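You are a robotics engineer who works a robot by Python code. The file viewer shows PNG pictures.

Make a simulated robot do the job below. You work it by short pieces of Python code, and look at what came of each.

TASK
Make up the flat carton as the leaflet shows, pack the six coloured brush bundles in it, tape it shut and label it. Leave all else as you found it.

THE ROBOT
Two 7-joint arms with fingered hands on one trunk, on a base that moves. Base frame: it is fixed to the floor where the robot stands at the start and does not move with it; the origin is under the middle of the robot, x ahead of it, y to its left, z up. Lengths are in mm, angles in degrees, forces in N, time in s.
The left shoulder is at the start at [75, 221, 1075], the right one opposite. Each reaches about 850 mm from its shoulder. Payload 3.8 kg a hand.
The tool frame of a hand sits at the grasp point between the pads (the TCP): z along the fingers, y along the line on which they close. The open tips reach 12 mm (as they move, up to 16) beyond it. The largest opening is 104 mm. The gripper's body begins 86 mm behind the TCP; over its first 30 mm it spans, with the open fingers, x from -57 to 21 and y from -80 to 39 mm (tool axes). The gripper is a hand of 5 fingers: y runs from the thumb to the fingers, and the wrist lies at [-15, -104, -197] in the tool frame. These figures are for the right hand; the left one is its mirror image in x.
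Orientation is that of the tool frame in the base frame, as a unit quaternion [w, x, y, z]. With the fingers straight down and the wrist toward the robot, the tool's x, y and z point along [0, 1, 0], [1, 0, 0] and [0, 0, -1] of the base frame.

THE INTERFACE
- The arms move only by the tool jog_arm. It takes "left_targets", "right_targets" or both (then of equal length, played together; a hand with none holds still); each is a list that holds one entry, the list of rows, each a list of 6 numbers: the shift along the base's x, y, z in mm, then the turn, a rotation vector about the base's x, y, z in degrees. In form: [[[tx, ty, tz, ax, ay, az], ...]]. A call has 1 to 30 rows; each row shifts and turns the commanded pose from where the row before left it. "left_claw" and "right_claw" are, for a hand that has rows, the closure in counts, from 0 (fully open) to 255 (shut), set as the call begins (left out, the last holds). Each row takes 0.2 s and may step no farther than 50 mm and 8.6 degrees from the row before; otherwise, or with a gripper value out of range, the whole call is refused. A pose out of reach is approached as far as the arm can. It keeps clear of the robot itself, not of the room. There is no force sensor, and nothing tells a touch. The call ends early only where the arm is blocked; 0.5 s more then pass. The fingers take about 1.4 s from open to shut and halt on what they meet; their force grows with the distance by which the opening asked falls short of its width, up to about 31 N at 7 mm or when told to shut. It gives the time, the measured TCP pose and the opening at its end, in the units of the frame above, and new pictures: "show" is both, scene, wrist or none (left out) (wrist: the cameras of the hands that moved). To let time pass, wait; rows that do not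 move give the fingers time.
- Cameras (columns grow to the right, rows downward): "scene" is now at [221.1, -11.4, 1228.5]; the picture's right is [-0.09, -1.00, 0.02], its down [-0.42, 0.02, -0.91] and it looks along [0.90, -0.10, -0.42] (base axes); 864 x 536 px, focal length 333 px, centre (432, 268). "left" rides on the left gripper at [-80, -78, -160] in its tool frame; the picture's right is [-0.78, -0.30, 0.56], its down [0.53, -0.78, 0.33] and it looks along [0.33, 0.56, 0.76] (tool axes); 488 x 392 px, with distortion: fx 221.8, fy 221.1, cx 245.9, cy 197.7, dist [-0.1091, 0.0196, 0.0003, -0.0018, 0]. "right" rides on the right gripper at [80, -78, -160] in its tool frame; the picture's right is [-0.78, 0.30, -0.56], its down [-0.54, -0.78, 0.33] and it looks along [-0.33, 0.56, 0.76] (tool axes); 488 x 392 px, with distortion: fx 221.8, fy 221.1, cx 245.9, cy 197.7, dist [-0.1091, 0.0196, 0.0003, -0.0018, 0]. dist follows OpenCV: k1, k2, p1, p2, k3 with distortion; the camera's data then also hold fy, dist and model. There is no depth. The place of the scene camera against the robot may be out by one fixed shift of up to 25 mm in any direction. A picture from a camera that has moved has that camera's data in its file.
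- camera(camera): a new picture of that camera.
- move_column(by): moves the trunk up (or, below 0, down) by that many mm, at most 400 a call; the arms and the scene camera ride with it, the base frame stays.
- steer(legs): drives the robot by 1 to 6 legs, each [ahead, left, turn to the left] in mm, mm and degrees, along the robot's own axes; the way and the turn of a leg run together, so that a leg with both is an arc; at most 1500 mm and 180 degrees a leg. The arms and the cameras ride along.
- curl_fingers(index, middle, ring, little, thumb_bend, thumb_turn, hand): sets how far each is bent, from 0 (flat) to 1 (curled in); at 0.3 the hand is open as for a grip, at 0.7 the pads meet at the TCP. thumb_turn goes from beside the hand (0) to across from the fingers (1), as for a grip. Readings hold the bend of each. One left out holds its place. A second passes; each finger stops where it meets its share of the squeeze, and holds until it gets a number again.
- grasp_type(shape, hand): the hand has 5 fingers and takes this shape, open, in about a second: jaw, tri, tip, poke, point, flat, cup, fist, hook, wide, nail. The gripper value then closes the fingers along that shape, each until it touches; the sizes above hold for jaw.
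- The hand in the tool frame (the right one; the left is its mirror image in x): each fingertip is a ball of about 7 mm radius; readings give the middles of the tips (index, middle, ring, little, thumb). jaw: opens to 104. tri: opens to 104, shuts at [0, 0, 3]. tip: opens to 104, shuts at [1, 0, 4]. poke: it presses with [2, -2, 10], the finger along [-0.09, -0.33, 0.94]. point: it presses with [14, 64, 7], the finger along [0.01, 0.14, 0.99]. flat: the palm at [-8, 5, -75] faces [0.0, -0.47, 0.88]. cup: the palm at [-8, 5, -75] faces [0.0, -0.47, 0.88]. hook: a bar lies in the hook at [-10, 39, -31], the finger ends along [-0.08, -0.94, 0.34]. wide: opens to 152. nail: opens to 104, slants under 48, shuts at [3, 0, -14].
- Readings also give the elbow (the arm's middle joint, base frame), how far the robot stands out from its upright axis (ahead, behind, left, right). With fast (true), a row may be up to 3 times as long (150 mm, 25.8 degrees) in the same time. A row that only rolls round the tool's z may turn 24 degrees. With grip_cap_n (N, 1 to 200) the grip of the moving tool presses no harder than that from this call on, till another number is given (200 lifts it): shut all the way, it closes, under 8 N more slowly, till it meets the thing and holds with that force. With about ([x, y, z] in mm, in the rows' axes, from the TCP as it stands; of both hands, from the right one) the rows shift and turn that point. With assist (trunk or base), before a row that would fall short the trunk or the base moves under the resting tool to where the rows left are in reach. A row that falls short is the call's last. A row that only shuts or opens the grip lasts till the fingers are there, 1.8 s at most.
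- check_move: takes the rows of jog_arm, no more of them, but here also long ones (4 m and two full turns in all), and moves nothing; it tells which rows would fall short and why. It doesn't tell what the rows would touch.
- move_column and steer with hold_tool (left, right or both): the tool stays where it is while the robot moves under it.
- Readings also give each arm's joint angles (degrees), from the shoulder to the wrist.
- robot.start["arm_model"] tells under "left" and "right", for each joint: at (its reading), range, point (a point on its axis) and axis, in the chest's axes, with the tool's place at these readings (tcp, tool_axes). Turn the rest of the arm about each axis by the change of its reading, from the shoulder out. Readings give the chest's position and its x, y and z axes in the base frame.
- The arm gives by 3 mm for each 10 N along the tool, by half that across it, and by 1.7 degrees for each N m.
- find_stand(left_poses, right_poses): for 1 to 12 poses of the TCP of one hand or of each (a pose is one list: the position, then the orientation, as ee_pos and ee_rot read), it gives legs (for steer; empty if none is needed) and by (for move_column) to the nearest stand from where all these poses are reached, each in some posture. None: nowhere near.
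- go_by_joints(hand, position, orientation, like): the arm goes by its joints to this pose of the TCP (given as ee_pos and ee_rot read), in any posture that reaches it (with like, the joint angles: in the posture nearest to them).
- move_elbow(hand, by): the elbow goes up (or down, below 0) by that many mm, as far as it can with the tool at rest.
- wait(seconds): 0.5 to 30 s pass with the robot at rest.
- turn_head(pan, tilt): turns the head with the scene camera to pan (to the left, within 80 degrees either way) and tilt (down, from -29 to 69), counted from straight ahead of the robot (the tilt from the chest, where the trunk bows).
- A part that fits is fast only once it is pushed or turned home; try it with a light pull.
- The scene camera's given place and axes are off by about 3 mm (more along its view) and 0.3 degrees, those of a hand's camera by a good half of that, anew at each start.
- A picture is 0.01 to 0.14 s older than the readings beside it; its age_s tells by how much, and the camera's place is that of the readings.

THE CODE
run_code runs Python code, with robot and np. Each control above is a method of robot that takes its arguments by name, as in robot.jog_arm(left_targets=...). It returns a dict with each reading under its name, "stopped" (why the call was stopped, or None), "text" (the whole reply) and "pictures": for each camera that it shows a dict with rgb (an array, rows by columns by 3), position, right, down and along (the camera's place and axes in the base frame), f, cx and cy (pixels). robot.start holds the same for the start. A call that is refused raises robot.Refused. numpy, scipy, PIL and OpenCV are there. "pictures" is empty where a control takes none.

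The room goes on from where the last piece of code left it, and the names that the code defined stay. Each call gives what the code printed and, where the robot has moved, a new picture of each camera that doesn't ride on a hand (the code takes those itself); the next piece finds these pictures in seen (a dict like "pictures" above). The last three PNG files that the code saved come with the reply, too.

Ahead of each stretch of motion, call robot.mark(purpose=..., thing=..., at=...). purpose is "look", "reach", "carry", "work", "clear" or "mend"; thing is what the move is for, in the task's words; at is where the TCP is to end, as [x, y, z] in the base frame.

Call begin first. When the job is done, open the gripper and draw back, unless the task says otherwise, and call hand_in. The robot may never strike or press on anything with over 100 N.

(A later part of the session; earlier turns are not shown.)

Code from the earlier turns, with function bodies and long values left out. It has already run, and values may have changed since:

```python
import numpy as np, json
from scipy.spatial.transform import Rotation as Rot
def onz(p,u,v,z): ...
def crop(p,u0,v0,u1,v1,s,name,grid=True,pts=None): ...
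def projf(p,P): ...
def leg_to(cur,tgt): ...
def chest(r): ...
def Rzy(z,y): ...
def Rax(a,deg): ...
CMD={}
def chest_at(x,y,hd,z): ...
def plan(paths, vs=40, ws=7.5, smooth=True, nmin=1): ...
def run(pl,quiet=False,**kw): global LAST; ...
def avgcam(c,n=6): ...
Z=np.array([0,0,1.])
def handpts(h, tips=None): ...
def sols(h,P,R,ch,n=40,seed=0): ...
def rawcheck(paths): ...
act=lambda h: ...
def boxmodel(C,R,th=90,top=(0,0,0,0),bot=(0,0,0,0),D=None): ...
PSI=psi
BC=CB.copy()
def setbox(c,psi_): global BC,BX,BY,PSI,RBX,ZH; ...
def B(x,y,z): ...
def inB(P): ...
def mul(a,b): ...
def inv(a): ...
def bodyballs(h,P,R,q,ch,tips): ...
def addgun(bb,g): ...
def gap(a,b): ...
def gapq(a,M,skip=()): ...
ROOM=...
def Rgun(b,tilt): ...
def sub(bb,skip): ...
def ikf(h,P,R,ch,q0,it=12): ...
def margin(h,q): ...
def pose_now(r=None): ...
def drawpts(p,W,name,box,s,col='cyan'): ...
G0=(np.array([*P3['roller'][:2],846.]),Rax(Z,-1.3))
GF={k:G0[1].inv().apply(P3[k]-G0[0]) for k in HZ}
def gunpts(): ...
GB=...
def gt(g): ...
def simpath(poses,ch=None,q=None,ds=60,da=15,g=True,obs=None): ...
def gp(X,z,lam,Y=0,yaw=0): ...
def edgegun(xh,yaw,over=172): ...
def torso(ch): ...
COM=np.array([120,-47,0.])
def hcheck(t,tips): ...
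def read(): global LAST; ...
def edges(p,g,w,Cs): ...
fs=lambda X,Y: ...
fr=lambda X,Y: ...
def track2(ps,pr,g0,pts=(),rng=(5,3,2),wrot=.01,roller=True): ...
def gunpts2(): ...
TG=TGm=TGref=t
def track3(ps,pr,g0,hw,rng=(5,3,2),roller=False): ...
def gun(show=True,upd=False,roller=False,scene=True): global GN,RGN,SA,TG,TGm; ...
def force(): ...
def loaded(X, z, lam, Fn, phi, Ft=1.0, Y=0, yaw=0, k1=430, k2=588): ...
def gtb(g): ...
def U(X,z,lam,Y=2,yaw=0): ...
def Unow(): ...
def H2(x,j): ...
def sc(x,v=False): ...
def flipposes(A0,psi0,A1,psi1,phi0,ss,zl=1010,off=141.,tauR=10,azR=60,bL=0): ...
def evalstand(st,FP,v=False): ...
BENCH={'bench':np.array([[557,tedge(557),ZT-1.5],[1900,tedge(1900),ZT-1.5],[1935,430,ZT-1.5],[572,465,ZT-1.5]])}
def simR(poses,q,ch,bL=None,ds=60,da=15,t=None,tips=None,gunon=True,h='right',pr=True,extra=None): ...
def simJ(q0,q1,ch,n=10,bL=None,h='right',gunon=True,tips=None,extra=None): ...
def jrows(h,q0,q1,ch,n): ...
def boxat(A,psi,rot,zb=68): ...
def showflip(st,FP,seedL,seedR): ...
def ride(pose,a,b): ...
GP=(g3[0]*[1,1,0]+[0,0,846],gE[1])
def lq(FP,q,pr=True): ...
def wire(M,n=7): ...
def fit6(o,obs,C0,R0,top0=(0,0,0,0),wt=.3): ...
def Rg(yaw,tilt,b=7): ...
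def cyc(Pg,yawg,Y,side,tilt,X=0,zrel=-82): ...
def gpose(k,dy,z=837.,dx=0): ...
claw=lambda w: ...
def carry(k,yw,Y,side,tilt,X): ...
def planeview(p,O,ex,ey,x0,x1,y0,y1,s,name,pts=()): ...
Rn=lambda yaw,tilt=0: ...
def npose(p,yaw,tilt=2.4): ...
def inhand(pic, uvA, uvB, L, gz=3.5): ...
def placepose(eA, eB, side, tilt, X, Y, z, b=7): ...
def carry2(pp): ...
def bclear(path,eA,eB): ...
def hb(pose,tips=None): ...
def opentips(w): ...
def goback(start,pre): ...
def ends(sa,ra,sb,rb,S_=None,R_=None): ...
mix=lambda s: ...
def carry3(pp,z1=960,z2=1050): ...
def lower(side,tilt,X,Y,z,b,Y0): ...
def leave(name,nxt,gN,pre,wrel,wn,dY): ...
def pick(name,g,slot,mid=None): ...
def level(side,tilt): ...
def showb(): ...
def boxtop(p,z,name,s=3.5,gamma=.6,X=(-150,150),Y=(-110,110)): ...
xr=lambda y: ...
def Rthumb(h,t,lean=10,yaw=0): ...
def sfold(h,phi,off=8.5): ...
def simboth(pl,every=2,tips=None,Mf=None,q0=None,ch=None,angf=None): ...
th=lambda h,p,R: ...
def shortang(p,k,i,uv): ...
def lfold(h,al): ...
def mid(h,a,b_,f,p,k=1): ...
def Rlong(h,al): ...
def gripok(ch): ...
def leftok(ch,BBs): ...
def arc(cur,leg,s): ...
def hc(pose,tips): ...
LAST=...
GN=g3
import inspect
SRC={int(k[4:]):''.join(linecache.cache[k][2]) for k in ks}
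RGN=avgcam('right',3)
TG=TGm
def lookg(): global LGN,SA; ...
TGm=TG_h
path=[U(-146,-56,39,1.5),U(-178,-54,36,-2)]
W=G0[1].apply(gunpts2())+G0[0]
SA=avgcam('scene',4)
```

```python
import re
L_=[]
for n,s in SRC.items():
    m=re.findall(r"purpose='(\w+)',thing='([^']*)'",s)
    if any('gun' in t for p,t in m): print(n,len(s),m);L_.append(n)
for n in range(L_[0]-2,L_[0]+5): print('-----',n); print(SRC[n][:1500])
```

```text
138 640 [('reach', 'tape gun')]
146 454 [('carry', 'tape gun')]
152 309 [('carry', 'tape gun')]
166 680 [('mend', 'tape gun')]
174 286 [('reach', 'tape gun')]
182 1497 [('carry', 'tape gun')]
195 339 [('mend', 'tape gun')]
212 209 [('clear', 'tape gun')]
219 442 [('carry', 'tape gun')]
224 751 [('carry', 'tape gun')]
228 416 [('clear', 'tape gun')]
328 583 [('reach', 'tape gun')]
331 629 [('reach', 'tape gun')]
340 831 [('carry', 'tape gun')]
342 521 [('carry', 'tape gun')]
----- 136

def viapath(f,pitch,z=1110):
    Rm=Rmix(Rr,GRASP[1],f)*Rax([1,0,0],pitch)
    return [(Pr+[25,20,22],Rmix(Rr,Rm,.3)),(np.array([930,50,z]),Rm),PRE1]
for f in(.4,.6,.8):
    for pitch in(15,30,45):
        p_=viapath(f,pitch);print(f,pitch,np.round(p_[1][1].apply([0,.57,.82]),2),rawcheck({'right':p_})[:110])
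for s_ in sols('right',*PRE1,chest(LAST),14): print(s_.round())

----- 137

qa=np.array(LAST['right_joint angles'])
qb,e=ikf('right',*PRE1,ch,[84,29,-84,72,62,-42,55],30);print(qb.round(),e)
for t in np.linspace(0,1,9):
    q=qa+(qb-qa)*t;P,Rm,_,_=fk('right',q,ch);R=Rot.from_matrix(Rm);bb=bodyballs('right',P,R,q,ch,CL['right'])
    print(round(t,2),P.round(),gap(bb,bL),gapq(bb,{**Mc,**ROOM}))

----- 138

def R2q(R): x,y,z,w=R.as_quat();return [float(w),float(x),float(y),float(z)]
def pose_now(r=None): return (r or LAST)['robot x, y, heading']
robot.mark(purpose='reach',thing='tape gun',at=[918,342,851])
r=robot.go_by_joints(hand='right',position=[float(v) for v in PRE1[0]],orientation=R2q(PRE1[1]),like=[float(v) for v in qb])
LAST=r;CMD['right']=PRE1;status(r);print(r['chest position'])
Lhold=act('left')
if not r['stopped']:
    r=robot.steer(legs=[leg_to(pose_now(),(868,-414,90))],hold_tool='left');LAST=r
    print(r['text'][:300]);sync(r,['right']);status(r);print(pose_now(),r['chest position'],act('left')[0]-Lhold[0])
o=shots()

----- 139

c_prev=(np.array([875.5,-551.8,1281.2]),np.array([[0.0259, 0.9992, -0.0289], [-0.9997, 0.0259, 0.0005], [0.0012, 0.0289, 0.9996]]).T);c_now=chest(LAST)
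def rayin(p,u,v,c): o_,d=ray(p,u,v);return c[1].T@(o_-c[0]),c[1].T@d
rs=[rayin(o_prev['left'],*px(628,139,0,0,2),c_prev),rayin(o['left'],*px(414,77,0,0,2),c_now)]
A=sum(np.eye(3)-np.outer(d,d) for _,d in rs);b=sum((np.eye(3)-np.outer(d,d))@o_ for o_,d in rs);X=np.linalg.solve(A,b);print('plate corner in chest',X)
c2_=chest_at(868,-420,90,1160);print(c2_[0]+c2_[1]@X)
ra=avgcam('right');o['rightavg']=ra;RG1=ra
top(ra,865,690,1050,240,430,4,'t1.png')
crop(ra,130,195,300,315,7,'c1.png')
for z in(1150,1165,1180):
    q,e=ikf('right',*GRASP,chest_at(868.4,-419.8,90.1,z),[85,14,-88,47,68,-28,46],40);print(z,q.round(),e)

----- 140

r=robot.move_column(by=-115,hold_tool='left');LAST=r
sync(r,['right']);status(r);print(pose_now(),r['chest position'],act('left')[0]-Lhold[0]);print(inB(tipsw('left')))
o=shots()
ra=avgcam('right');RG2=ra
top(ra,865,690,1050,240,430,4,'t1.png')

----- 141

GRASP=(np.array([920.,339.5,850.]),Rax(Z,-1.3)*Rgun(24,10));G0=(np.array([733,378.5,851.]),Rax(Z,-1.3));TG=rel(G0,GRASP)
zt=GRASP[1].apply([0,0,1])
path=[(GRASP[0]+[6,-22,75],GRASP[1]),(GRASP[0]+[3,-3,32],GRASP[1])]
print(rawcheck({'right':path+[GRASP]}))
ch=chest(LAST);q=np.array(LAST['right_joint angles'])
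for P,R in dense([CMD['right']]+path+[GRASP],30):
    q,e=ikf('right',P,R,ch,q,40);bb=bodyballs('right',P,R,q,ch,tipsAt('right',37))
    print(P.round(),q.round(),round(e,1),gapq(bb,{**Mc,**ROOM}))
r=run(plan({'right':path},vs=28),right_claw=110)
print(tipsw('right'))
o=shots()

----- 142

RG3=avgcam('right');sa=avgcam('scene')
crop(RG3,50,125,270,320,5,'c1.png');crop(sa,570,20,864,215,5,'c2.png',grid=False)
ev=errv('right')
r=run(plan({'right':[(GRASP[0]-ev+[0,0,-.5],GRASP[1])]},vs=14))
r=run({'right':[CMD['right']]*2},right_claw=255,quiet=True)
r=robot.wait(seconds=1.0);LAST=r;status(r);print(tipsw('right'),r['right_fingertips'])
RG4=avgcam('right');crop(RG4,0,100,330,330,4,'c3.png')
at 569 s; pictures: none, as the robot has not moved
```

```python
for n in list(range(143,149))+[133,134,135]: print('-----',n); print(SRC[n][:1300])
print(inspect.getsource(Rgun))
np.set_printoptions(precision=2,suppress=True)
print(TG[0],TG[1].as_matrix());print('tips in gun',TG[1].apply(LAST['right_fingertips'])+TG[0],'wrist',TG[1].apply([-15,-104,-197])+TG[0]);print(TGref[0],TGref[1].as_matrix())
print(pose_now(),chest(LAST)[0],GP[0] if isinstance(GP,tuple) else None)
```

```text
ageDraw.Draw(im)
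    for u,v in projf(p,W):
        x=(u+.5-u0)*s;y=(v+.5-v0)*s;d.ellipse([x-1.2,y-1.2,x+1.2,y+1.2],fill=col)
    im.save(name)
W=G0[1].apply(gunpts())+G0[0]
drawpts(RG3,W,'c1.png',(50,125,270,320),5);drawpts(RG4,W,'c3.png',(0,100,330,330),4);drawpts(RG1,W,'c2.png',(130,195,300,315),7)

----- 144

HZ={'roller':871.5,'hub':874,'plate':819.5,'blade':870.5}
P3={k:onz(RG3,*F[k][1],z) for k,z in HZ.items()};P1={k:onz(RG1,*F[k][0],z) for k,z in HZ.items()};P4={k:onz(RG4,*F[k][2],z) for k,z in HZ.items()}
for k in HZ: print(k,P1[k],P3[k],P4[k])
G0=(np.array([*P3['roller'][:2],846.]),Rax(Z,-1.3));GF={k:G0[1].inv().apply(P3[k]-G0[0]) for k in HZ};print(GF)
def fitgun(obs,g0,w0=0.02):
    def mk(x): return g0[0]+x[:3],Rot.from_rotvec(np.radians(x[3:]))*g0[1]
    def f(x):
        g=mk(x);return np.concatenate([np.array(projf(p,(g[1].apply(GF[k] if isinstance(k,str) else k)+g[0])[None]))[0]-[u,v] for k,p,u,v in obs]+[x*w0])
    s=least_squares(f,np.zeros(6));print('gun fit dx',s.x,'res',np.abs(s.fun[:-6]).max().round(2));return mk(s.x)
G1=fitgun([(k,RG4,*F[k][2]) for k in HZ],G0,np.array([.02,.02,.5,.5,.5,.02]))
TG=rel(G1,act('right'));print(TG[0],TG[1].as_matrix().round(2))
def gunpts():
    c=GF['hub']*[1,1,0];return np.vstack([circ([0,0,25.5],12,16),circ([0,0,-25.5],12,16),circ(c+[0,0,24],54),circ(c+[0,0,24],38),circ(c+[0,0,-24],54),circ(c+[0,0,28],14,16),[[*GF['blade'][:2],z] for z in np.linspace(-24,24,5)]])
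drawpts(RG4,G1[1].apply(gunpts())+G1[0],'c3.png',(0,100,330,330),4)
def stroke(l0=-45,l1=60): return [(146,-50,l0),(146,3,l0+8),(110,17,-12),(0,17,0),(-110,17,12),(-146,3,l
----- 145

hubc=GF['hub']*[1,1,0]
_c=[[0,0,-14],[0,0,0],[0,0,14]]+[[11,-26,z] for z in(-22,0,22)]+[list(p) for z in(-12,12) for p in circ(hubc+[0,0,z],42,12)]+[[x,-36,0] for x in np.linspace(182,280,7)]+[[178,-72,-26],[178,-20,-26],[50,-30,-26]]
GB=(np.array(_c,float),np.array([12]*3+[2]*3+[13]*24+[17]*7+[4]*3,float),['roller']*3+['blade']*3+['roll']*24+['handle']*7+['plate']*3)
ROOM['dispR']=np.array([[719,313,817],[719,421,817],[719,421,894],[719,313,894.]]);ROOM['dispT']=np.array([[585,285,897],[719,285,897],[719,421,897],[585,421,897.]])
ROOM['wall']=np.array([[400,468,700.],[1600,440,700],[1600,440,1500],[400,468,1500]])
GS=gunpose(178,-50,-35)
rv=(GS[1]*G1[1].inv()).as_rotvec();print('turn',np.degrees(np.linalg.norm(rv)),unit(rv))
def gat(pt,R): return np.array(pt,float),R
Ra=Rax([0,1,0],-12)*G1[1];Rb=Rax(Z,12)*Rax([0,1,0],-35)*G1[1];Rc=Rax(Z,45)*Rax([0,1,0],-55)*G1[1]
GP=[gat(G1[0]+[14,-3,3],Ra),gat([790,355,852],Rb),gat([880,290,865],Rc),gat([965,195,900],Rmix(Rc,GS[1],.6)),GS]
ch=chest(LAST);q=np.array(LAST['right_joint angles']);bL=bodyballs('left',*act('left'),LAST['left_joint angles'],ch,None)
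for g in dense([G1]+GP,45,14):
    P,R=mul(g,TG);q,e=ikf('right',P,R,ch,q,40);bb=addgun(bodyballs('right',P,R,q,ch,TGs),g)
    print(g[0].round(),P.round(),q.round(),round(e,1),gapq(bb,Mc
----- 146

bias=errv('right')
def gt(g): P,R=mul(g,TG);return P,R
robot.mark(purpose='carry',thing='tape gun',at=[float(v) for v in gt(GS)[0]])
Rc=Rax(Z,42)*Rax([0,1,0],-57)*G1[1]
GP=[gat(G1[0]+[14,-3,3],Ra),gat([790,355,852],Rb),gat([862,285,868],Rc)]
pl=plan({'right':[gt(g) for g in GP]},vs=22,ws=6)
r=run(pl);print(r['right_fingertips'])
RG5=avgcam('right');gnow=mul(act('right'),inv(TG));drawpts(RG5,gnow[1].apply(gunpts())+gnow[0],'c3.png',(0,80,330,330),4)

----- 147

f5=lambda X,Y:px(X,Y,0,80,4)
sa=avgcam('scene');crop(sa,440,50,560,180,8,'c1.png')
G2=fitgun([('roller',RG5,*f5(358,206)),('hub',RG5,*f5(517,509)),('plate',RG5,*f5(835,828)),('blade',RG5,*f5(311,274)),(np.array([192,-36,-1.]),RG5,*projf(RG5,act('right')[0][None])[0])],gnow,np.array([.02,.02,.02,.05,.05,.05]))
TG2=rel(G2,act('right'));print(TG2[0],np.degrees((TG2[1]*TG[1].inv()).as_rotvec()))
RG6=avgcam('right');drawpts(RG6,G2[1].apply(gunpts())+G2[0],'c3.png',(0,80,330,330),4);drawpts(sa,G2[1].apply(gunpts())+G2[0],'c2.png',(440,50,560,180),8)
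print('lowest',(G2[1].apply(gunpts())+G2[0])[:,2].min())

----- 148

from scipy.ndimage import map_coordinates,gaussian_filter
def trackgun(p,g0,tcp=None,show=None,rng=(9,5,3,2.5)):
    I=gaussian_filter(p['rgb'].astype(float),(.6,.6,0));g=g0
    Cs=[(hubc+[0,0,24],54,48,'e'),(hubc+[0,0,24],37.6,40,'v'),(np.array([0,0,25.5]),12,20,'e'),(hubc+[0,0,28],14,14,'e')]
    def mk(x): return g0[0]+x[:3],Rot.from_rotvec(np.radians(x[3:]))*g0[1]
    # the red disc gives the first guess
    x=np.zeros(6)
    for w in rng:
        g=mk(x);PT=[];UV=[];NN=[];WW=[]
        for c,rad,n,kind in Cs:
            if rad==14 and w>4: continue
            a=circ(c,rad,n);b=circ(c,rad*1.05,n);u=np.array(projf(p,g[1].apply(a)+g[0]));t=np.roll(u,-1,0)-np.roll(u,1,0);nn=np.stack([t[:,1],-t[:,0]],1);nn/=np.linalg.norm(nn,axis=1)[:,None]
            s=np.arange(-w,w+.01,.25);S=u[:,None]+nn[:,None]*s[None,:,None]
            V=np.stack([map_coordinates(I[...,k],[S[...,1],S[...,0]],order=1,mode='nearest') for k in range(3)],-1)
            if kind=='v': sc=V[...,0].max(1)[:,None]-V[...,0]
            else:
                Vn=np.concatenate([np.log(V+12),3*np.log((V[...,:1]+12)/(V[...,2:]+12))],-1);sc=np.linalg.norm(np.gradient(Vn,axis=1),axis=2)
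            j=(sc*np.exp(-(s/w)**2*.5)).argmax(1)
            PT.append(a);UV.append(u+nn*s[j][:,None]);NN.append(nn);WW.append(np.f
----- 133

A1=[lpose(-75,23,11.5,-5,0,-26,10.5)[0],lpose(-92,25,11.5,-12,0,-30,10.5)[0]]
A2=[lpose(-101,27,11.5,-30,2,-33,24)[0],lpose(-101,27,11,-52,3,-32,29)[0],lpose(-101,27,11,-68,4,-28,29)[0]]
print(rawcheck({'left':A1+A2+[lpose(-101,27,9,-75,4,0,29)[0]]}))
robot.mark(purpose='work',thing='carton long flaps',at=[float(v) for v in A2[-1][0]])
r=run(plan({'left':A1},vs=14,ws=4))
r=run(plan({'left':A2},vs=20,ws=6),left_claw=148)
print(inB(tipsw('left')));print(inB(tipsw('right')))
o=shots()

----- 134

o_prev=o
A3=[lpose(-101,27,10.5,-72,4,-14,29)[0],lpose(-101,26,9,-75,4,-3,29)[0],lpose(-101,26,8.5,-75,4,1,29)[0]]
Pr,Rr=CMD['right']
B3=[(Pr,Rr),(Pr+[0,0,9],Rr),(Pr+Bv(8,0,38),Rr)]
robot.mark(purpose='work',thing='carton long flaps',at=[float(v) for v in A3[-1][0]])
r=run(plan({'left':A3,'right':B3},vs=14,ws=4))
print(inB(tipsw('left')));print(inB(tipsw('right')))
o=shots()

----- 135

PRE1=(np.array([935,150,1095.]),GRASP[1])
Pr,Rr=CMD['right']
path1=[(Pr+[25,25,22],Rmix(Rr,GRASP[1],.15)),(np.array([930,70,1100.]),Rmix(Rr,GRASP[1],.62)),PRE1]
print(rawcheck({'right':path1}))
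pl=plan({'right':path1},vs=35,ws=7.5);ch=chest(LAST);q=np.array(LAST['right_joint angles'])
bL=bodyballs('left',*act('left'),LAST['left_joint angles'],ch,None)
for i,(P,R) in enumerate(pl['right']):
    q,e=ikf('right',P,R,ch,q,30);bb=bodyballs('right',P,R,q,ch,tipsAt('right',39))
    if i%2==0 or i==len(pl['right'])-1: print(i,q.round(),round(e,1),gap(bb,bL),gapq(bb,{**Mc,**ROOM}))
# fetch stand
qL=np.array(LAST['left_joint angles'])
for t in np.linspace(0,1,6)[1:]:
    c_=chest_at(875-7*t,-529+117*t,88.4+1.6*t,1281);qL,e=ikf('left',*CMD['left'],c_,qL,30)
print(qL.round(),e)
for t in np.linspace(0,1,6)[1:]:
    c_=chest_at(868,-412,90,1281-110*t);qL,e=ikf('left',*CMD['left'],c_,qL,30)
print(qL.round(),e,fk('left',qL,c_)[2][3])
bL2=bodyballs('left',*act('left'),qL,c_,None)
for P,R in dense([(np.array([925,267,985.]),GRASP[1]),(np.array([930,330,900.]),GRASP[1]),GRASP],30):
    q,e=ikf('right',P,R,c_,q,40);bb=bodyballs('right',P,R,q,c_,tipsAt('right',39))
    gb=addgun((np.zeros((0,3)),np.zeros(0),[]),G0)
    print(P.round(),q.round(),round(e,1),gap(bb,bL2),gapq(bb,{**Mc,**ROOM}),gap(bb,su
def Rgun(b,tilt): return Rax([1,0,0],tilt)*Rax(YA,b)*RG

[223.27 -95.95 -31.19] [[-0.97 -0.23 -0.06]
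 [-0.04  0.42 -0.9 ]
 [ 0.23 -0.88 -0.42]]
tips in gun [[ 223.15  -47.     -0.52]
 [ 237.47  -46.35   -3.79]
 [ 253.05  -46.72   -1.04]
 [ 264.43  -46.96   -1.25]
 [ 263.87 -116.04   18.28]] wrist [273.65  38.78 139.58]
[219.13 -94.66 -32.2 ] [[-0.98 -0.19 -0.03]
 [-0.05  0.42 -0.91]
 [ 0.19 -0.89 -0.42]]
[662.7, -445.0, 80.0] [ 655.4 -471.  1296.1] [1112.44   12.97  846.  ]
at 569 s; pictures: none, as the robot has not moved
```

```python
SA=avgcam('scene',10)
crop(SA,385,225,575,405,6,'c.png');crop(SA,345,185,415,240,16,'d.png');crop(SA,560,110,735,255,7,'e.png')
```

```text
at 569 s; pictures: c.png, d.png, e.png
```

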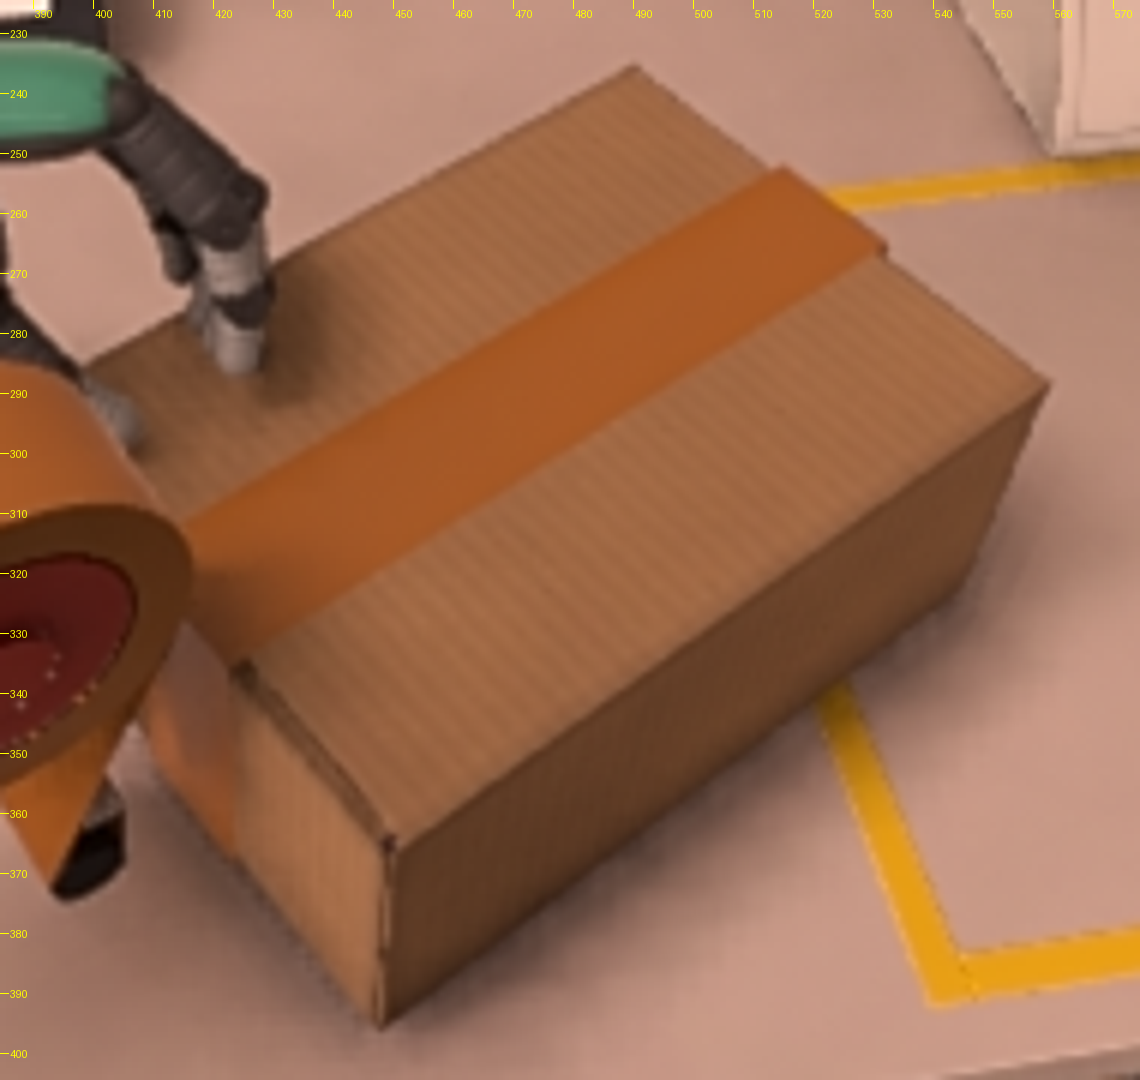

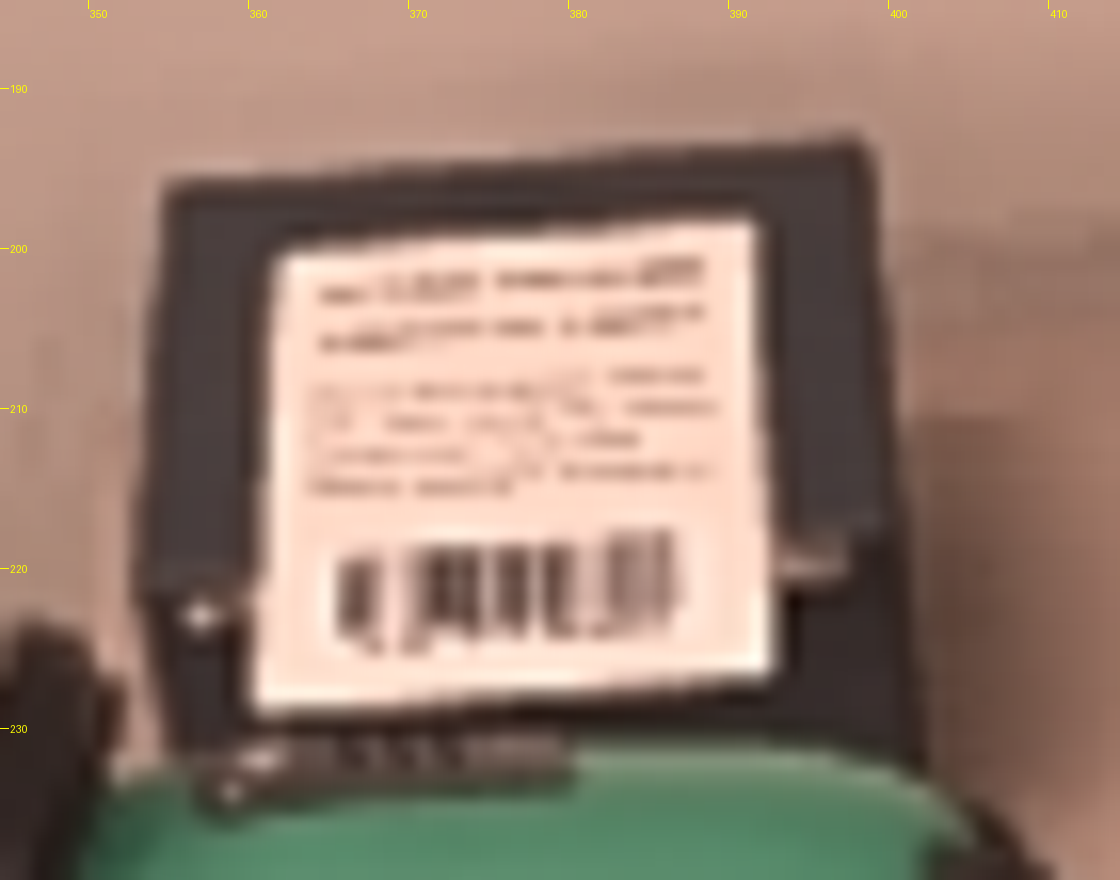

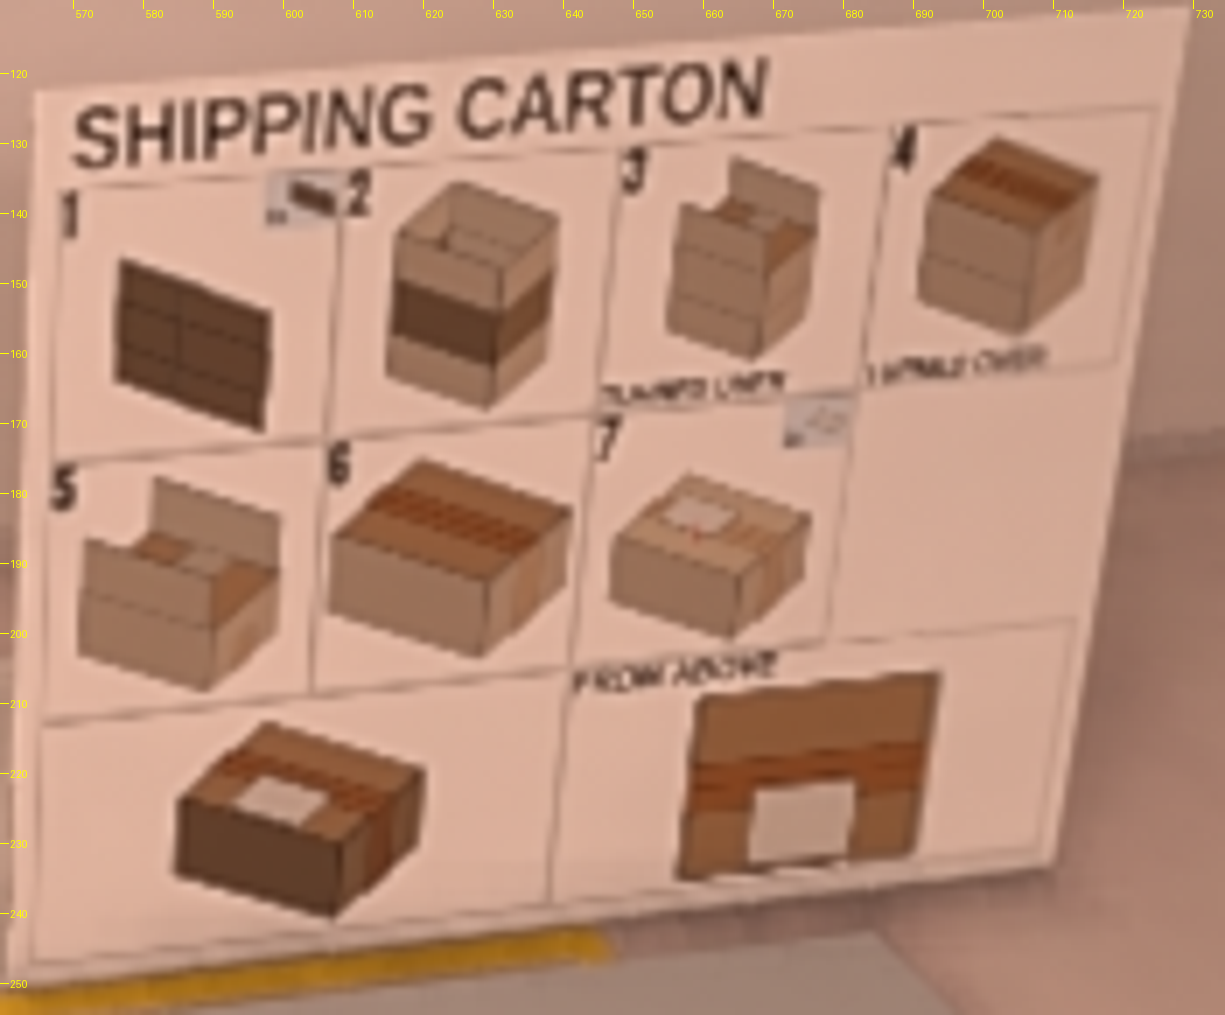

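```python
cs=np.array([onz(SA,*uv,ZH+4.6) for uv in[(490.3-.5,235-.5),(559.7-.5,288.3-.5),(450.5-.5,366-.5)]]);print(inB(cs).round(1))
psi_=np.degrees(np.arctan2(*(cs[1]-cs[2])[1::-1]));psi2=np.degrees(np.arctan2(*(cs[0]-cs[1])[1::-1]))-90;cen=(cs[0]+cs[2])/2;print(psi_,psi2,cen)
OLD=(BC.copy(),PSI)
setbox([cen[0],cen[1],BC[2]],(2*psi_+psi2)/3);Mc=boxmodel(BC,RBX,90,top=(90,91,90,91),bot=None);print(BC,PSI,ZH)
TG=TGm;a=act('right');HT=a[1].inv().apply(GN[1].apply([238,-38,0])+GN[0]-a[0]);TGs=np.array(LAST['right_fingertips'])
ch=chest(LAST);qR=np.array(LAST['right_joint angles'])
def topgun2(yawB,cx,cy,z=33.5):
    R=Rax(Z,PSI+yawB);return B(cx,cy,z)-R.apply(COM),R
for yb,cx,cy in[(-45,85,-48),(-55,80,-46),(-70,60,-45),(-90,30,-40),(-20,82,-20)]:
    g=topgun2(yb,cx,cy);P,R=gt(g);print(yb,'tips',inB(R.apply(TGs)+P)[[0,3]].round().tolist(),'roller',inB(g[0]).round())
    S_=sols('right',P,R,ch,16)
    for s_ in S_[::max(1,len(S_)//5)]:
        bb=bodyballs('right',P,R,s_[:7],ch,TGs);print('   ',s_.round().astype(int),gapq(bb,{**Mc,**ROOM}),gap(sub(bb,['upper']),torso(ch))[0])
```

```text
[[ 131.2  109.3    4.6]
 [ 140.6  -76.1    4.6]
 [-117.2  -90.5    4.6]]
26.30643051491122 25.98022722476773 [806.7   26.62 936.15]
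[806.7   26.62 876.3 ] 26.19769608486339 931.55
-45 tips [[157.0, -120.0, 34.0], [186.0, -150.0, 33.0]] roller [[33. 70. 34.]]
    [  49   25  -30   50 -125  113 -168 1025 -275 1132] (25, 'f0', 'w0') 217
    [  49   25  -30   50   55 -113   12 1025 -275 1132] (25, 'f0', 'w0') 217
    [  49   25  -30   50 -124  113 -168 1026 -275 1133] (25, 'f0', 'w0') 218
    [  60  -14   62   50  -55 -113  -27  881 -212 1157] (25, 'f0', 'w0') 167
    [  60  -14   62   50  125  113  153  881 -212 1157] (25, 'f0', 'w0') 167
    [  60  -14   62   50  125  113  153  881 -212 1157] (25, 'f0', 'w0') 167
    [  68  -16   79   50  -72 -107  -30  873 -200 1185] (25, 'f0', 'w0') 175
    [  76   36  -97   50  -70   90 -165 1069 -259 1224] (25, 'f0', 'w0') 272
    [  89  -11  129   50   63   88  151  898 -180 1266] (25, 'f0', 'w0') 202
-55 tips [[139.0, -130.0, 34.0], [162.0, -164.0, 33.0]] roller [[50. 79. 34.]]
    [  41   27  -24   63 -121  113 -154 1035 -308 1107] (18, 'f0', 'w0') 205
    [  41   28  -25   63 -121  113 -154 1036 -308 1108] (18, 'f0', 'w0') 206
    [  59  -21   68   63  -58 -113  -25  846 -216 1155] (18, 'f0', 'w0') 147
    [  59  -21   68   63  122  113  155  846 -216 1155] (18, 'f0', 'w0') 147
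    [  72   44  -92   63  -71   86 -151 1098 -289 1220] (18, 'f0', 'w0') 283
-70 tips [[95.0, -141.0, 34.0], [109.0, -180.0, 33.0]] roller [[63. 84. 34.]]
    [  26   26  -13   83   57 -113   45 1023 -359 1065] (23, 'f0', 't0') 171
    [  26   27  -14   83 -122  112 -134 1027 -359 1067] (23, 'f0', 't0') 175
    [  27   31  -20   83 -116  109 -132 1045 -361 1079] (23, 'f0', 't0') 192
    [  44   48  -52   83  -91   90 -128 1107 -354 1151] (23, 'f0', 't0') 265
    [  65   54  -84   83  -74   77 -129 1126 -336 1211] (23, 'f0', 't0') 291
    [ 105  -17  145   83   67   72  159  862 -181 1337] (23, 'f0', 't0') 163
-90 tips [[30.0, -142.0, 34.0], [30.0, -184.0, 33.0]] roller [[77. 80. 34.]]
    [  10   13   -2  103   44 -113   65  955 -410 1018] (30, 'f0', 't0') 97
    [  10   13   -2  103   44 -113   65  955 -410 1018] (30, 'f0', 't0') 97
    [  11   22   -9  103   54 -106   71  998 -416 1032] (30, 'f0', 't0') 137
    [  12   26  -11  103 -122  104 -107 1012 -417 1039] (30, 'f0', 't0') 151
    [  13   30  -15  103 -118  101 -105 1030 -418 1049] (30, 'f0', 't0') 168
    [  15   36  -21  103   68  -95   77 1057 -416 1067] (30, 'f0', 't0') 194
    [  29   52  -43  103  -98   79  -99 1113 -402 1131] (30, 'f0', 't0') 248
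    [  33   54  -50  103  -95   76  -98 1121 -397 1145] (30, 'f0', 't0') 257
    [  55   60  -77  103  -84   64  -98 1141 -375 1201] (30, 'f0', 't0') 257
-20 tips [[178.0, -55.0, 34.0], [217.0, -69.0, 33.0]] roller [[-15.  65.  34.]]
at 569 s; pictures: none, as the robot has not moved
```

```python
LUV=[(360.3,229.2),(392.8,226.6),(391.7,198.0),(361.7,200.3)]
LC0=np.array([onz(SA,u-.5,v-.5,897) for u,v in LUV]);print(LC0.round(1),[round(np.linalg.norm(LC0[i]-LC0[(i+1)%4]),1) for i in range(4)])
SL0=SA
HUB=GF['hub']*[1,1,0]
def rollT(az=95,tilt=0,zg=2.):
    y=np.array([np.cos(np.radians(az)),np.sin(np.radians(az)),0]);R=Rzy(-Z,y)*Rax([1,0,0],-tilt);return HUB+[0,0,zg],R
t=rollT(95,5);print(t[1].as_matrix())
GH=(np.array([747,378,848.5]),Rax(Z,-1.5))
def pinchpose(p,az,pitch=0,roll=0):
    d=np.array([np.cos(np.radians(az)),np.sin(np.radians(az)),0]);R=Rzy(d,-Z);R=Rax(np.cross(Z,d),pitch)*Rax(d,roll)*R;return np.array(p,float),R
LP=pinchpose([644,293,897],88);LPL=pinchpose(B(-46,48,45),PSI,22)
WIDE=np.array([[6,83,-12],[-11,83,-11],[-28,83,-15],[-43,75,-28],[0,-84,-12.]])
res=[]
for x in(680,740,800):
  for hd,y in((85,-412),(92,-412),(100,-422)):
    for z in(1150,1200,1250):
        c_=chest_at(x,y,hd,z)
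        qa,ea=ikf('right',*mul(GH,rollT(95,4)),c_,[85,14,-88,47,68,-28,46],40)
        o=[]
        for sd in([40,20,-40,60,-120,40,-20],[40,20,-40,60,60,-40,160],[40,20,-40,60,-20,40,160],[40,20,-40,60,-20,40,-160]):
            qb,eb=ikf('left',*LP,c_,sd,40);qc,ec=ikf('left',*LPL,c_,qb,40);o.append((round(max(eb,ec),0),-min(margin('left',qb).min(),margin('left',qc).min()),qb.round().astype(int).tolist(),qc.round().astype(int).tolist()))
        o.sort();print((x,y,hd,z),round(ea,1),qa.round().astype(int).tolist(),o[0][0],o[0][2:])
```

```text
[[603.  285.8 897. ]
 [679.8 281.4 897. ]
 [688.7 399.5 897. ]
 [610.6 403.3 897. ]] [np.float64(76.9), np.float64(118.4), np.float64(78.2), np.float64(117.8)]
[[-1.   -0.09 -0.01]
 [-0.09  0.99  0.09]
 [ 0.    0.09 -1.  ]]
(680, -412, 85, 1150) 0.0 [92, 21, -95, 54, 65, -44, 38] 0.0 ([95, 27, -108, 87, -151, 58, 92], [122, 42, -112, 124, -93, 47, 25])
(680, -412, 85, 1200) 0.1 [84, 13, -96, 40, 68, -37, 31] 0.0 ([84, 24, -104, 78, -157, 54, 91], [111, 41, -113, 120, -101, 44, 26])
(680, -412, 85, 1250) 8.1 [75, 1, -93, 17, 77, -29, 15] 0.0 ([87, 13, -126, 66, -153, 43, 108], [123, 25, -139, 115, -101, 20, 36])
(680, -412, 92, 1150) 0.0 [92, 34, -96, 66, 60, -45, 45] 0.0 ([94, 16, -106, 79, -150, 55, 88], [119, 33, -108, 118, -90, 46, 21])
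(680, -412, 92, 1200) 0.0 [85, 28, -97, 55, 61, -39, 42] 0.0 ([88, 11, -112, 69, -152, 48, 92], [122, 26, -124, 114, -89, 32, 22])
(680, -412, 92, 1250) 0.1 [76, 19, -97, 38, 67, -31, 33] 0.0 ([82, 4, -120, 56, -151, 40, 98], [124, 13, -139, 109, -84, 15, 23])
(680, -422, 100, 1150) 0.0 [92, 47, -97, 74, 58, -45, 48] 0.0 ([83, 4, -92, 65, -154, 53, 72], [101, 24, -91, 108, -95, 59, 12])
(680, -422, 100, 1200) 0.1 [85, 42, -98, 64, 58, -39, 48] 0.0 ([83, -2, -105, 53, -150, 43, 80], [110, 19, -112, 105, -88, 40, 11])
(680, -422, 100, 1250) 0.0 [77, 34, -99, 50, 61, -32, 44] 0.0 ([76, -12, -116, 33, -144, 31, 82], [123, 2, -138, 100, -54, 14, -6])
(740, -412, 85, 1150) 0.0 [92, 13, -96, 51, 62, -46, 43] 0.0 ([87, 39, -97, 93, -156, 57, 83], [110, 57, -100, 129, -94, 55, 15])
(740, -412, 85, 1200) 0.2 [84, 5, -96, 35, 65, -39, 36] 0.0 ([82, 34, -102, 84, -159, 51, 89], [113, 53, -116, 125, -98, 44, 16])
(740, -412, 85, 1250) 12.7 [76, -4, -103, 17, 76, -29, 27] 0.0 ([32, 9, -28, 73, -8, -48, -143], [103, 50, -118, 120, 76, -39, -164])
(740, -412, 92, 1150) 0.1 [93, 27, -97, 64, 58, -48, 51] 0.0 ([90, 27, -101, 85, -152, 54, 83], [116, 46, -107, 123, -89, 49, 12])
(740, -412, 92, 1200) 0.0 [85, 21, -98, 52, 58, -41, 48] 0.0 ([83, 23, -103, 76, -157, 48, 85], [114, 41, -117, 119, -92, 40, 12])
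(740, -412, 92, 1250) 0.0 [76, 11, -98, 33, 64, -33, 39] 0.0 ([79, 16, -110, 63, -159, 40, 92], [123, 26, -140, 114, -84, 18, 12])
(740, -422, 100, 1150) 0.1 [93, 40, -97, 72, 55, -49, 55] 0.0 ([83, 14, -91, 72, -153, 51, 70], [103, 35, -93, 113, -91, 57, 6])
(740, -422, 100, 1200) 0.0 [85, 34, -99, 62, 55, -42, 54] 0.0 ([87, 7, -111, 61, -149, 40, 84], [123, 24, -126, 110, -74, 30, 0])
(740, -422, 100, 1250) 0.1 [77, 27, -99, 47, 57, -35, 50] 0.0 ([78, -1, -115, 45, -149, 31, 85], [115, 20, -130, 105, -74, 24, -2])
(800, -412, 85, 1150) 0.1 [91, 3, -96, 44, 61, -47, 46] 0.0 ([67, 46, -72, 97, -160, 57, 66], [83, 69, -72, 132, -94, 65, 3])
(800, -412, 85, 1200) 0.1 [82, -9, -95, 19, 66, -38, 33] 0.0 ([28, -19, 14, 88, -14, -52, 168], [22, 28, -14, 128, 53, -101, 163])
(800, -412, 85, 1250) 33.1 [74, -4, -96, 23, 57, -32, 42] 0.0 ([27, -17, 16, 77, -13, -43, 169], [11, -5, 0, 123, 23, -111, 133])
(800, -412, 92, 1150) 0.0 [93, 18, -98, 58, 57, -49, 55] 0.0 ([81, 37, -89, 89, -155, 52, 72], [104, 59, -94, 126, -89, 58, 1])
(800, -412, 92, 1200) 0.1 [85, 12, -99, 46, 57, -43, 51] 0.0 ([79, 32, -98, 80, -158, 45, 79], [111, 54, -114, 122, -90, 44, 0])
(800, -412, 92, 1250) 0.2 [75, -4, -95, 14, 67, -33, 32] 0.0 ([90, 19, -130, 68, -158, 33, 108], [124, 38, -142, 117, -79, 21, -3])
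(800, -422, 100, 1150) 0.0 [93, 31, -98, 67, 54, -51, 59] 0.0 ([74, 21, -77, 76, -156, 51, 57], [90, 45, -79, 116, -93, 66, -3])
(800, -422, 100, 1200) 0.0 [85, 26, -99, 57, 53, -45, 58] 0.0 ([88, 15, -111, 66, -150, 36, 82], [126, 33, -131, 113, -67, 30, -12])
(800, -422, 100, 1250) 0.0 [77, 17, -99, 40, 56, -37, 53] 0.0 ([80, 8, -116, 52, -151, 28, 86], [115, 31, -131, 107, -72, 27, -13])
at 569 s; pictures: none, as the robot has not moved
```

```python
qR=np.array(LAST['right_joint angles']);qL=np.array(LAST['left_joint angles']);ch=chest(LAST)
ST=(695,-414,93);ZC=1215;cur=pose_now();chS=chest_at(*ST,ZC)
def ridech(pose,a,b):
    Rr=Rot.from_matrix(b[1]@a[1].T);return b[0]+Rr.apply(pose[0]-a[0]),Rr*pose[1]
LW1=pinchpose([622,190,985],84,8);LW0=ride((LW1[0]+[0,0,1296-ZC],LW1[1]),ST,cur);print(LW0[0])
for yb,cx,cy in[(-80,62,-42),(-95,50,-40),(-110,40,-42)]:
    g=topgun2(yb,cx,cy);P,R=gt(g)
    q2,e2=ikf('right',P+[0,0,45],R,ch,[25,45,-35,98,75,-85,70],40);q3,e3=ikf('right',P,R,ch,q2,40)
    q4,e4=ikf('right',*mul(g,rollT(98,3)),ch,q3,60)
    print(yb,inB(g[0]).round(),q2.round(),q3.round(),q4.round(),round(max(e2,e3,e4),1),gapq(sub(bodyballs('right',P,R,q3,ch,TGs),[]),Mc))
g=topgun2(-90,58,-40);P,R=gt(g);q2,e2=ikf('right',P+[0,0,45],R,ch,[25,45,-35,98,75,-85,70],40)
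W1=gt(gp(-178,0,32));W2=gt(gp(-140,55,20))
q1=simR([act('right'),W1,W2],qR,ch,tips=TGs,ds=40)
qlw,e=ikf('left',*LW0,ch,[70,20,-90,80,-140,50,85],40);print(qlw.round(),e)
bLw=bodyballs('left',*LW0,qlw,ch,None)
simJ(q1,q2,ch,12,bLw,tips=TGs)
```

```text
[ 727.44  159.94 1066.  ]
-80 [[87. 84. 34.]] [ 32.  47. -33.  95.  83. -96.  68.] [ 30.  45. -35.  90.  80. -92.  64.] [  50.   30.  -66.  104.   15. -102.   92.] 0.1 (27, 'f0', 't0')
-95 [[107.  75.  34.]] [ 23.  49. -30. 107.  79. -88.  88.] [ 21.  47. -32. 103.  76. -84.  84.] [  54.   23.  -69.   96.   18. -111.  105.] 0.0 (31, 'f0', 't0')
-110 [[125.  55.  34.]] [ 17.  49. -29. 118.  71. -81. 109.] [ 15.  47. -32. 113.  68. -76. 105.] [  77.   20.  -94.   88.   48. -109.  133.] 0.0 (33, 'f0', 't0')
[ 582.  -48. 1116.] [ 32  -7 -88  93 -67 -88 -49] 0.0 (30, 'blade', 'w3') (51, 'roller', 'bench')  40 
[ 591.  -44. 1143.] [ 33  -4 -85 100 -63 -86 -53] 0.0 (28, 'blade', 't3') (77, 'roller', 'bench')  47 
[ 600.  -40. 1171.] [ 34  -3 -82 107 -59 -85 -56] 0.0 (33, 'roller', 't3') (103, 'roller', 'bench')  55 
[ 626.  -27. 1190.] [ 34   0 -77 112 -54 -84 -58] 0.0 (24, 'roller', 't3') (120, 'roller', 'bench')  65 
[ 652.  -14. 1209.] [ 35   2 -72 117 -49 -83 -59] 0.0 (28, 'roller', 't0') (138, 'roller', 'bench')  75 
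[ 679.   -1. 1228.] [ 35   3 -66 121 -43 -82 -61] 0.0 (40, 'roller', 't0') (158, 'roller', 'bench')  86 
[  82.   30.  -95.   97. -143.   62.   73.] 0.02145715970832958
[ 679.   -1. 1228.] [681. -35. 987.] [ 35   3 -66 121 -43 -82 -61] (40, 'roller', 't0') (158, 'roller', 'bench') -38 86 
[ 700.   18. 1167.] [653. -56. 939.] [ 35   7 -63 119 -32 -83 -49] (23, 'blade', 't3') (109, 'roller', 'bench') -47 95 
[ 723.   25. 1109.] [625. -79. 911.] [ 34  11 -60 118 -22 -84 -38] (15, 'roll', 't0') (80, 'roller', 'bench') -47 105 
[ 746.   23. 1056.] [599. -97. 902.] [ 33  15 -57 116 -12 -85 -26] (-13, 'roll', 't0') (70, 'roller', 'bench') -29 116 
[ 768.   12. 1010.] [ 578. -104.  910.] [ 32  18 -54 115  -1 -85 -14] (-14, 'roll', 't3') (77, 'roller', 'bench') 7 128 
[787.  -5. 974.] [565. -96. 930.] [ 32  22 -51 113   9 -86  -2] (-14, 'roll', 't0') (72, 'roll', 'bench') 37 141 
[804. -25. 948.] [565. -72. 956.] [ 31  26 -48 112  19 -87  10] (-14, 'roll', 't3') (75, 'roll', 'bench') 56 155 
[818. -45. 932.] [580. -35. 983.] [ 30  30 -45 110  30 -87  21] (-11, 'roll', 't0') (86, 'roll', 'bench') 68 170 
[831. -63. 926.] [ 612.   11. 1005.] [ 29  33 -42 109  40 -88  33] (-14, 'roll', 't0') (100, 'roll', 'bench') 63 185 
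[842. -78. 928.] [ 660.   57. 1020.] [ 29  37 -39 107  50 -89  45] (-2, 'roll', 't0') (117, 'roll', 'bench') 36 201 
[853. -88. 939.] [ 722.   99. 1025.] [ 28  41 -36 106  61 -89  57] (16, 'roll', 't0') (135, 'roll', 'bench') -13 216 
[865. -95. 956.] [ 792.  129. 1021.] [ 27  44 -33 104  71 -90  69] (29, 'plate', 't0') (146, 'f2', 'bench') 10 231 
[878. -97. 978.] [ 866.  145. 1010.] [ 26  48 -30 103  81 -91  80] (44, 'plate', 't0') (158, 'f1', 'bench') 63 247
at 569 s; pictures: none, as the robot has not moved
```

```python
GK=topgun2(-80,76,-42);PK_,RK=gt(GK)
q2,e2=ikf('right',PK_+[0,0,45],RK,ch,[32,47,-33,95,83,-96,68],40)
W1=gt(gp(-172,0,32));W2=gt(gp(-135,52,18))
q1=simR([act('right'),W1,W2],qR,ch,tips=TGs,ds=40,pr=False)
JR=jrows('right',q1,q2,ch,12);r0=gp(-135,52,18)[0];r1=GK[0]+[0,0,45];RP=[W1,W2]
for i,(P,R) in enumerate(JR):
    s=(i+1)/12;Rg=R*TG[1].inv();p=r0+(r1-r0)*s**.9
    low=(Rg.apply(GB[0])[:,2]-GB[1]).min()+p[2]-(ZH+5);p=p+Z*max(0,42-low)+Z*10*np.sin(np.pi*s)
    RP.append(gt((p,Rg)))
Pl,Rl=CMD['left']
LW0=pinchpose([590,118,1060],68,12)
qlw,e=ikf('left',*LW0,ch,[70,20,-90,80,-140,50,85],40);print(qlw.round(),e)
LA=[(Pl+Z*22,Rl),(Pl+[-15,18,55],Rl)]
ql1=simR([act('left')]+LA,qL,ch,gunon=False,h='left',pr=False)
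LA+=jrows('left',ql1,qlw,ch,12)
pl=plan({'right':RP,'left':LA},vs=[22,30]+[36]*12,ws=7);N=len(pl['right']);print(N)
q=qR.copy();ql=qL.copy()
for i in range(N):
    q,e=ikf('right',*pl['right'][i],ch,q,30);ql,el=ikf('left',*pl['left'][i],ch,ql,30);g=mul(pl['right'][i],inv(TG))
    bb=addgun(bodyballs('right',*pl['right'][i],q,ch,TGs),g);bl=bodyballs('left',*pl['left'][i],ql,ch,None)
    if i%2==0 or i==N-1: print(inB(g[0])[0].round(),q.round().astype(int),round(e),gapq(bb,{**Mc,**ROOM}),gap(sub(bb,['upper']),torso(ch))[0],gap(bb,bl),'|',pl['left'][i][0].round(),ql.round().astype(int),round(el),gapq(bl,{**Mc,**ROOM})[0])
print(rawcheck({h:pl[h][:30] for h in pl}))
```

```text
[  82.   59.  -95.  118. -137.   56.   63.] 0.0978245676267423
35
[-185.   -1.  -35.] [ 32  -6 -86  97 -64 -87 -51] 0 (33, 'blade', 'w3') 44 (33, 'plate', 'cam') | [693.  33. 952.] [ 51  35 -63  69 -57  60 132] 0 1
[-172.   -0.    1.] [ 34  -2 -82 108 -58 -84 -56] 0 (27, 'roller', 't3') 57 (33, 'plate', 'cam') | [693.  33. 967.] [ 52  37 -63  72 -57  60 134] 0 16
[-158.   -2.   36.] [ 35   1 -73 117 -50 -84 -59] 0 (30, 'roller', 't3') 73 (42, 'blade', 'th') | [687.  43. 990.] [ 54  37 -62  71 -57  62 135] 0 39
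[-132.   -1.   53.] [ 35   5 -62 122 -38 -81 -61] 0 (37, 'roller', 't0') 92 (44, 'blade', 'f0') | [677.  51. 999.] [ 56  38 -62  71 -57  64 135] 0 48
[-110.    9.   63.] [ 37   5 -48 118 -22 -80 -62] 0 (45, 'roller', 't2') 113 (29, 'plate', 'f0') | [666.  51. 986.] [ 58  39 -64  74 -63  64 129] 0 36
[-90.  16.  66.] [ 38   4 -37 111 -11 -80 -62] 0 (47, 'roller', 't2') 122 (25, 'roller', 'f0') | [654.  55. 977.] [ 59  41 -66  78 -70  63 124] 0 32
[-71.  24.  69.] [ 41   3 -27 101  -3 -81 -61] 0 (49, 'roller', 't2') 133 (33, 'roller', 'f0') | [640.  62. 970.] [ 61  42 -68  81 -76  63 119] 0 25
[-53.  30.  70.] [ 44   3 -19  91   2 -82 -59] 0 (49, 'roller', 't2') 144 (47, 'roller', 'f1') | [627.  70. 967.] [ 62  44 -70  85 -82  63 113] 0 20
[-36.  35.  78.] [ 46   3 -12  83   5 -85 -56] 0 (55, 'roll', 't2') 156 (69, 'roller', 'f2') | [615.  79. 967.] [ 64  45 -72  88 -88  63 108] 0 27
[-19.  42.  94.] [ 49   4  -6  75   6 -89 -51] 0 (51, 'roll', 't0') 169 (90, 'roller', 'f2') | [604.  89. 970.] [ 65  47 -74  92 -94  62 103] 0 32
[ -4.  47. 111.] [ 50   5  -1  71   6 -94 -45] 0 (52, 'roll', 't0') 177 (111, 'roller', 'f3') | [596.  98. 975.] [  66   48  -75   95 -100   62   97] 0 38
[ 11.  53. 122.] [  49    5    3   70    5 -100  -37] 0 (52, 'roll', 't0') 176 (130, 'roller', 'f3') | [589. 106. 983.] [  68   50  -77   98 -106   62   92] 0 44
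[ 26.  58. 127.] [  46    5    8   72    4 -106  -29] 0 (51, 'roll', 't0') 167 (148, 'roller', 'f3') | [584. 113. 993.] [  69   51  -79  102 -111   61   87] 0 50
[ 42.  63. 127.] [  43   25  -13   76   37 -106   -1] 0 (50, 'roll', 't0') 207 (167, 'roller', 'f3') | [ 581.  118. 1004.] [  70   53  -80  105 -116   61   82] 0 59
[ 57.  68. 121.] [  37   24   -9   80   38 -112   10] 0 (48, 'roll', 't0') 191 (184, 'roller', 'f3') | [ 581.  122. 1017.] [  71   54  -82  108 -122   61   76] 0 68
[ 72.  74. 110.] [  33   31  -14   85   52 -111   29] 0 (47, 'roll', 't0') 203 (196, 'roller', 'f3') | [ 582.  123. 1031.] [  72   56  -84  112 -127   60   71] 0 76
[87. 79. 95.] [  29   33  -15   89   61 -111   46] 0 (47, 'roll', 't0') 203 (206, 'blade', 'f3') | [ 585.  122. 1045.] [  73   57  -85  115 -133   60   65] 0 84
[101.  84.  78.] [  25   31  -13   92   66 -112   61] 0 (44, 'plate', 't0') 190 (197, 'roll', 'f3') | [ 590.  118. 1060.] [  74   59  -87  118 -138   59   60] 0 93
every row is in reach
at 569 s; pictures: scene
```

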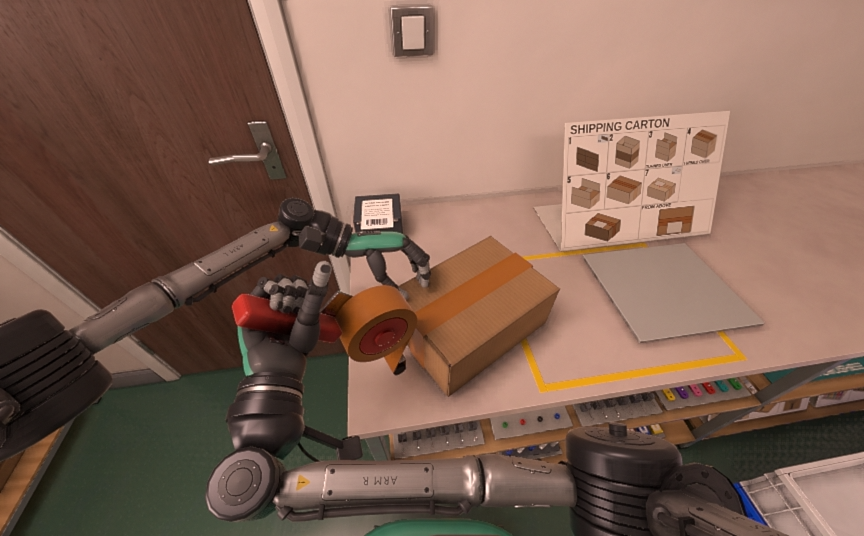

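```python
LA=[(Pl+Z*24,Rl),(Pl+[-22,22,52],Rl)]
ql1=simR([act('left')]+LA,qL,ch,gunon=False,h='left',pr=False)
JL=jrows('left',ql1,qlw,ch,12)
LA+=[(LA[1][0]+(LW0[0]-LA[1][0])*(1-(1-(i+1)/12)**1.8),R) for i,(P,R) in enumerate(JL)]
pl=plan({'right':RP,'left':LA},vs=[22,32]+[42]*12,ws=8.3);N=len(pl['right']);print(N)
q=qR.copy();ql=qL.copy();m=[]
for i in range(N):
    q,e=ikf('right',*pl['right'][i],ch,q,30);ql,el=ikf('left',*pl['left'][i],ch,ql,30);g=mul(pl['right'][i],inv(TG))
    bb=addgun(bodyballs('right',*pl['right'][i],q,ch,TGs),g);bl=bodyballs('left',*pl['left'][i],ql,ch,None)
    m.append((gapq(bb,{**Mc,**ROOM})[0],gap(bb,bl)[0],gapq(bl,{**Mc,**ROOM})[0],max(e,el)))
m=np.array(m);print(m[3:].min(0),m[:,3].max())
txt=rawcheck({h:pl[h][:29]+pl[h][-1:] for h in pl});print(txt)
assert 'every row' in txt and m[3:,:3].min()>12
robot.mark(purpose='carry',thing='tape gun',at=PK_.round().tolist())
r=run(pl)
gun(scene=True,roller=True,show=False)
W=GN[1].apply(gunpts2())+GN[0];print(np.degrees((GN[1]*GK[1].inv()).as_rotvec()),GN[0]-GK[0])
drawpts(SA,W,'g.png',(380,150,680,420),4);drawpts(RGN,W,'g2.png',(0,0,488,392),2.4)
```

```text
31
[28. 38. 26.  0.] 0.29180475916279885
every row is in reach
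t 576.9 stopped: None
  left [ 590.7  119.5 1059.4] err [ 0.7  1.5 -0.6] [0.02 0.07 0.1 ] w 28.1 bend [0.59, 0.59, 0.59, 0.59, 0.59, 1.0] q [  75   59  -87  118 -138   59   60] elb [ 245. -184. 1244.]
  right [915.7 -87.7 980. ] err [0.55 1.15 1.78] [-0.48  0.1  -0.14] w 66.0 bend [0.99, 0.99, 0.98, 0.96, 0.33, 1.0] q [  25   30  -11   92   65 -114   62] elb [1040. -368. 1071.]
gun med 0.46 TG [218.96 -97.57 -30.04] drot vs TG [-0.23  1.66 -1.76]
 roller in B [98.67 84.33 70.65] cmd [101.45  84.34  78.5 ] lean -80.3 axis dX -0.2 dZ 88.0 deg bend [0.99, 0.99, 0.98, 0.96, 0.33, 1.0]
[-1.67 -1.06  1.63] [-2.49 -1.23 37.15]
at 577 s; pictures: scene, g.png, g2.png
```

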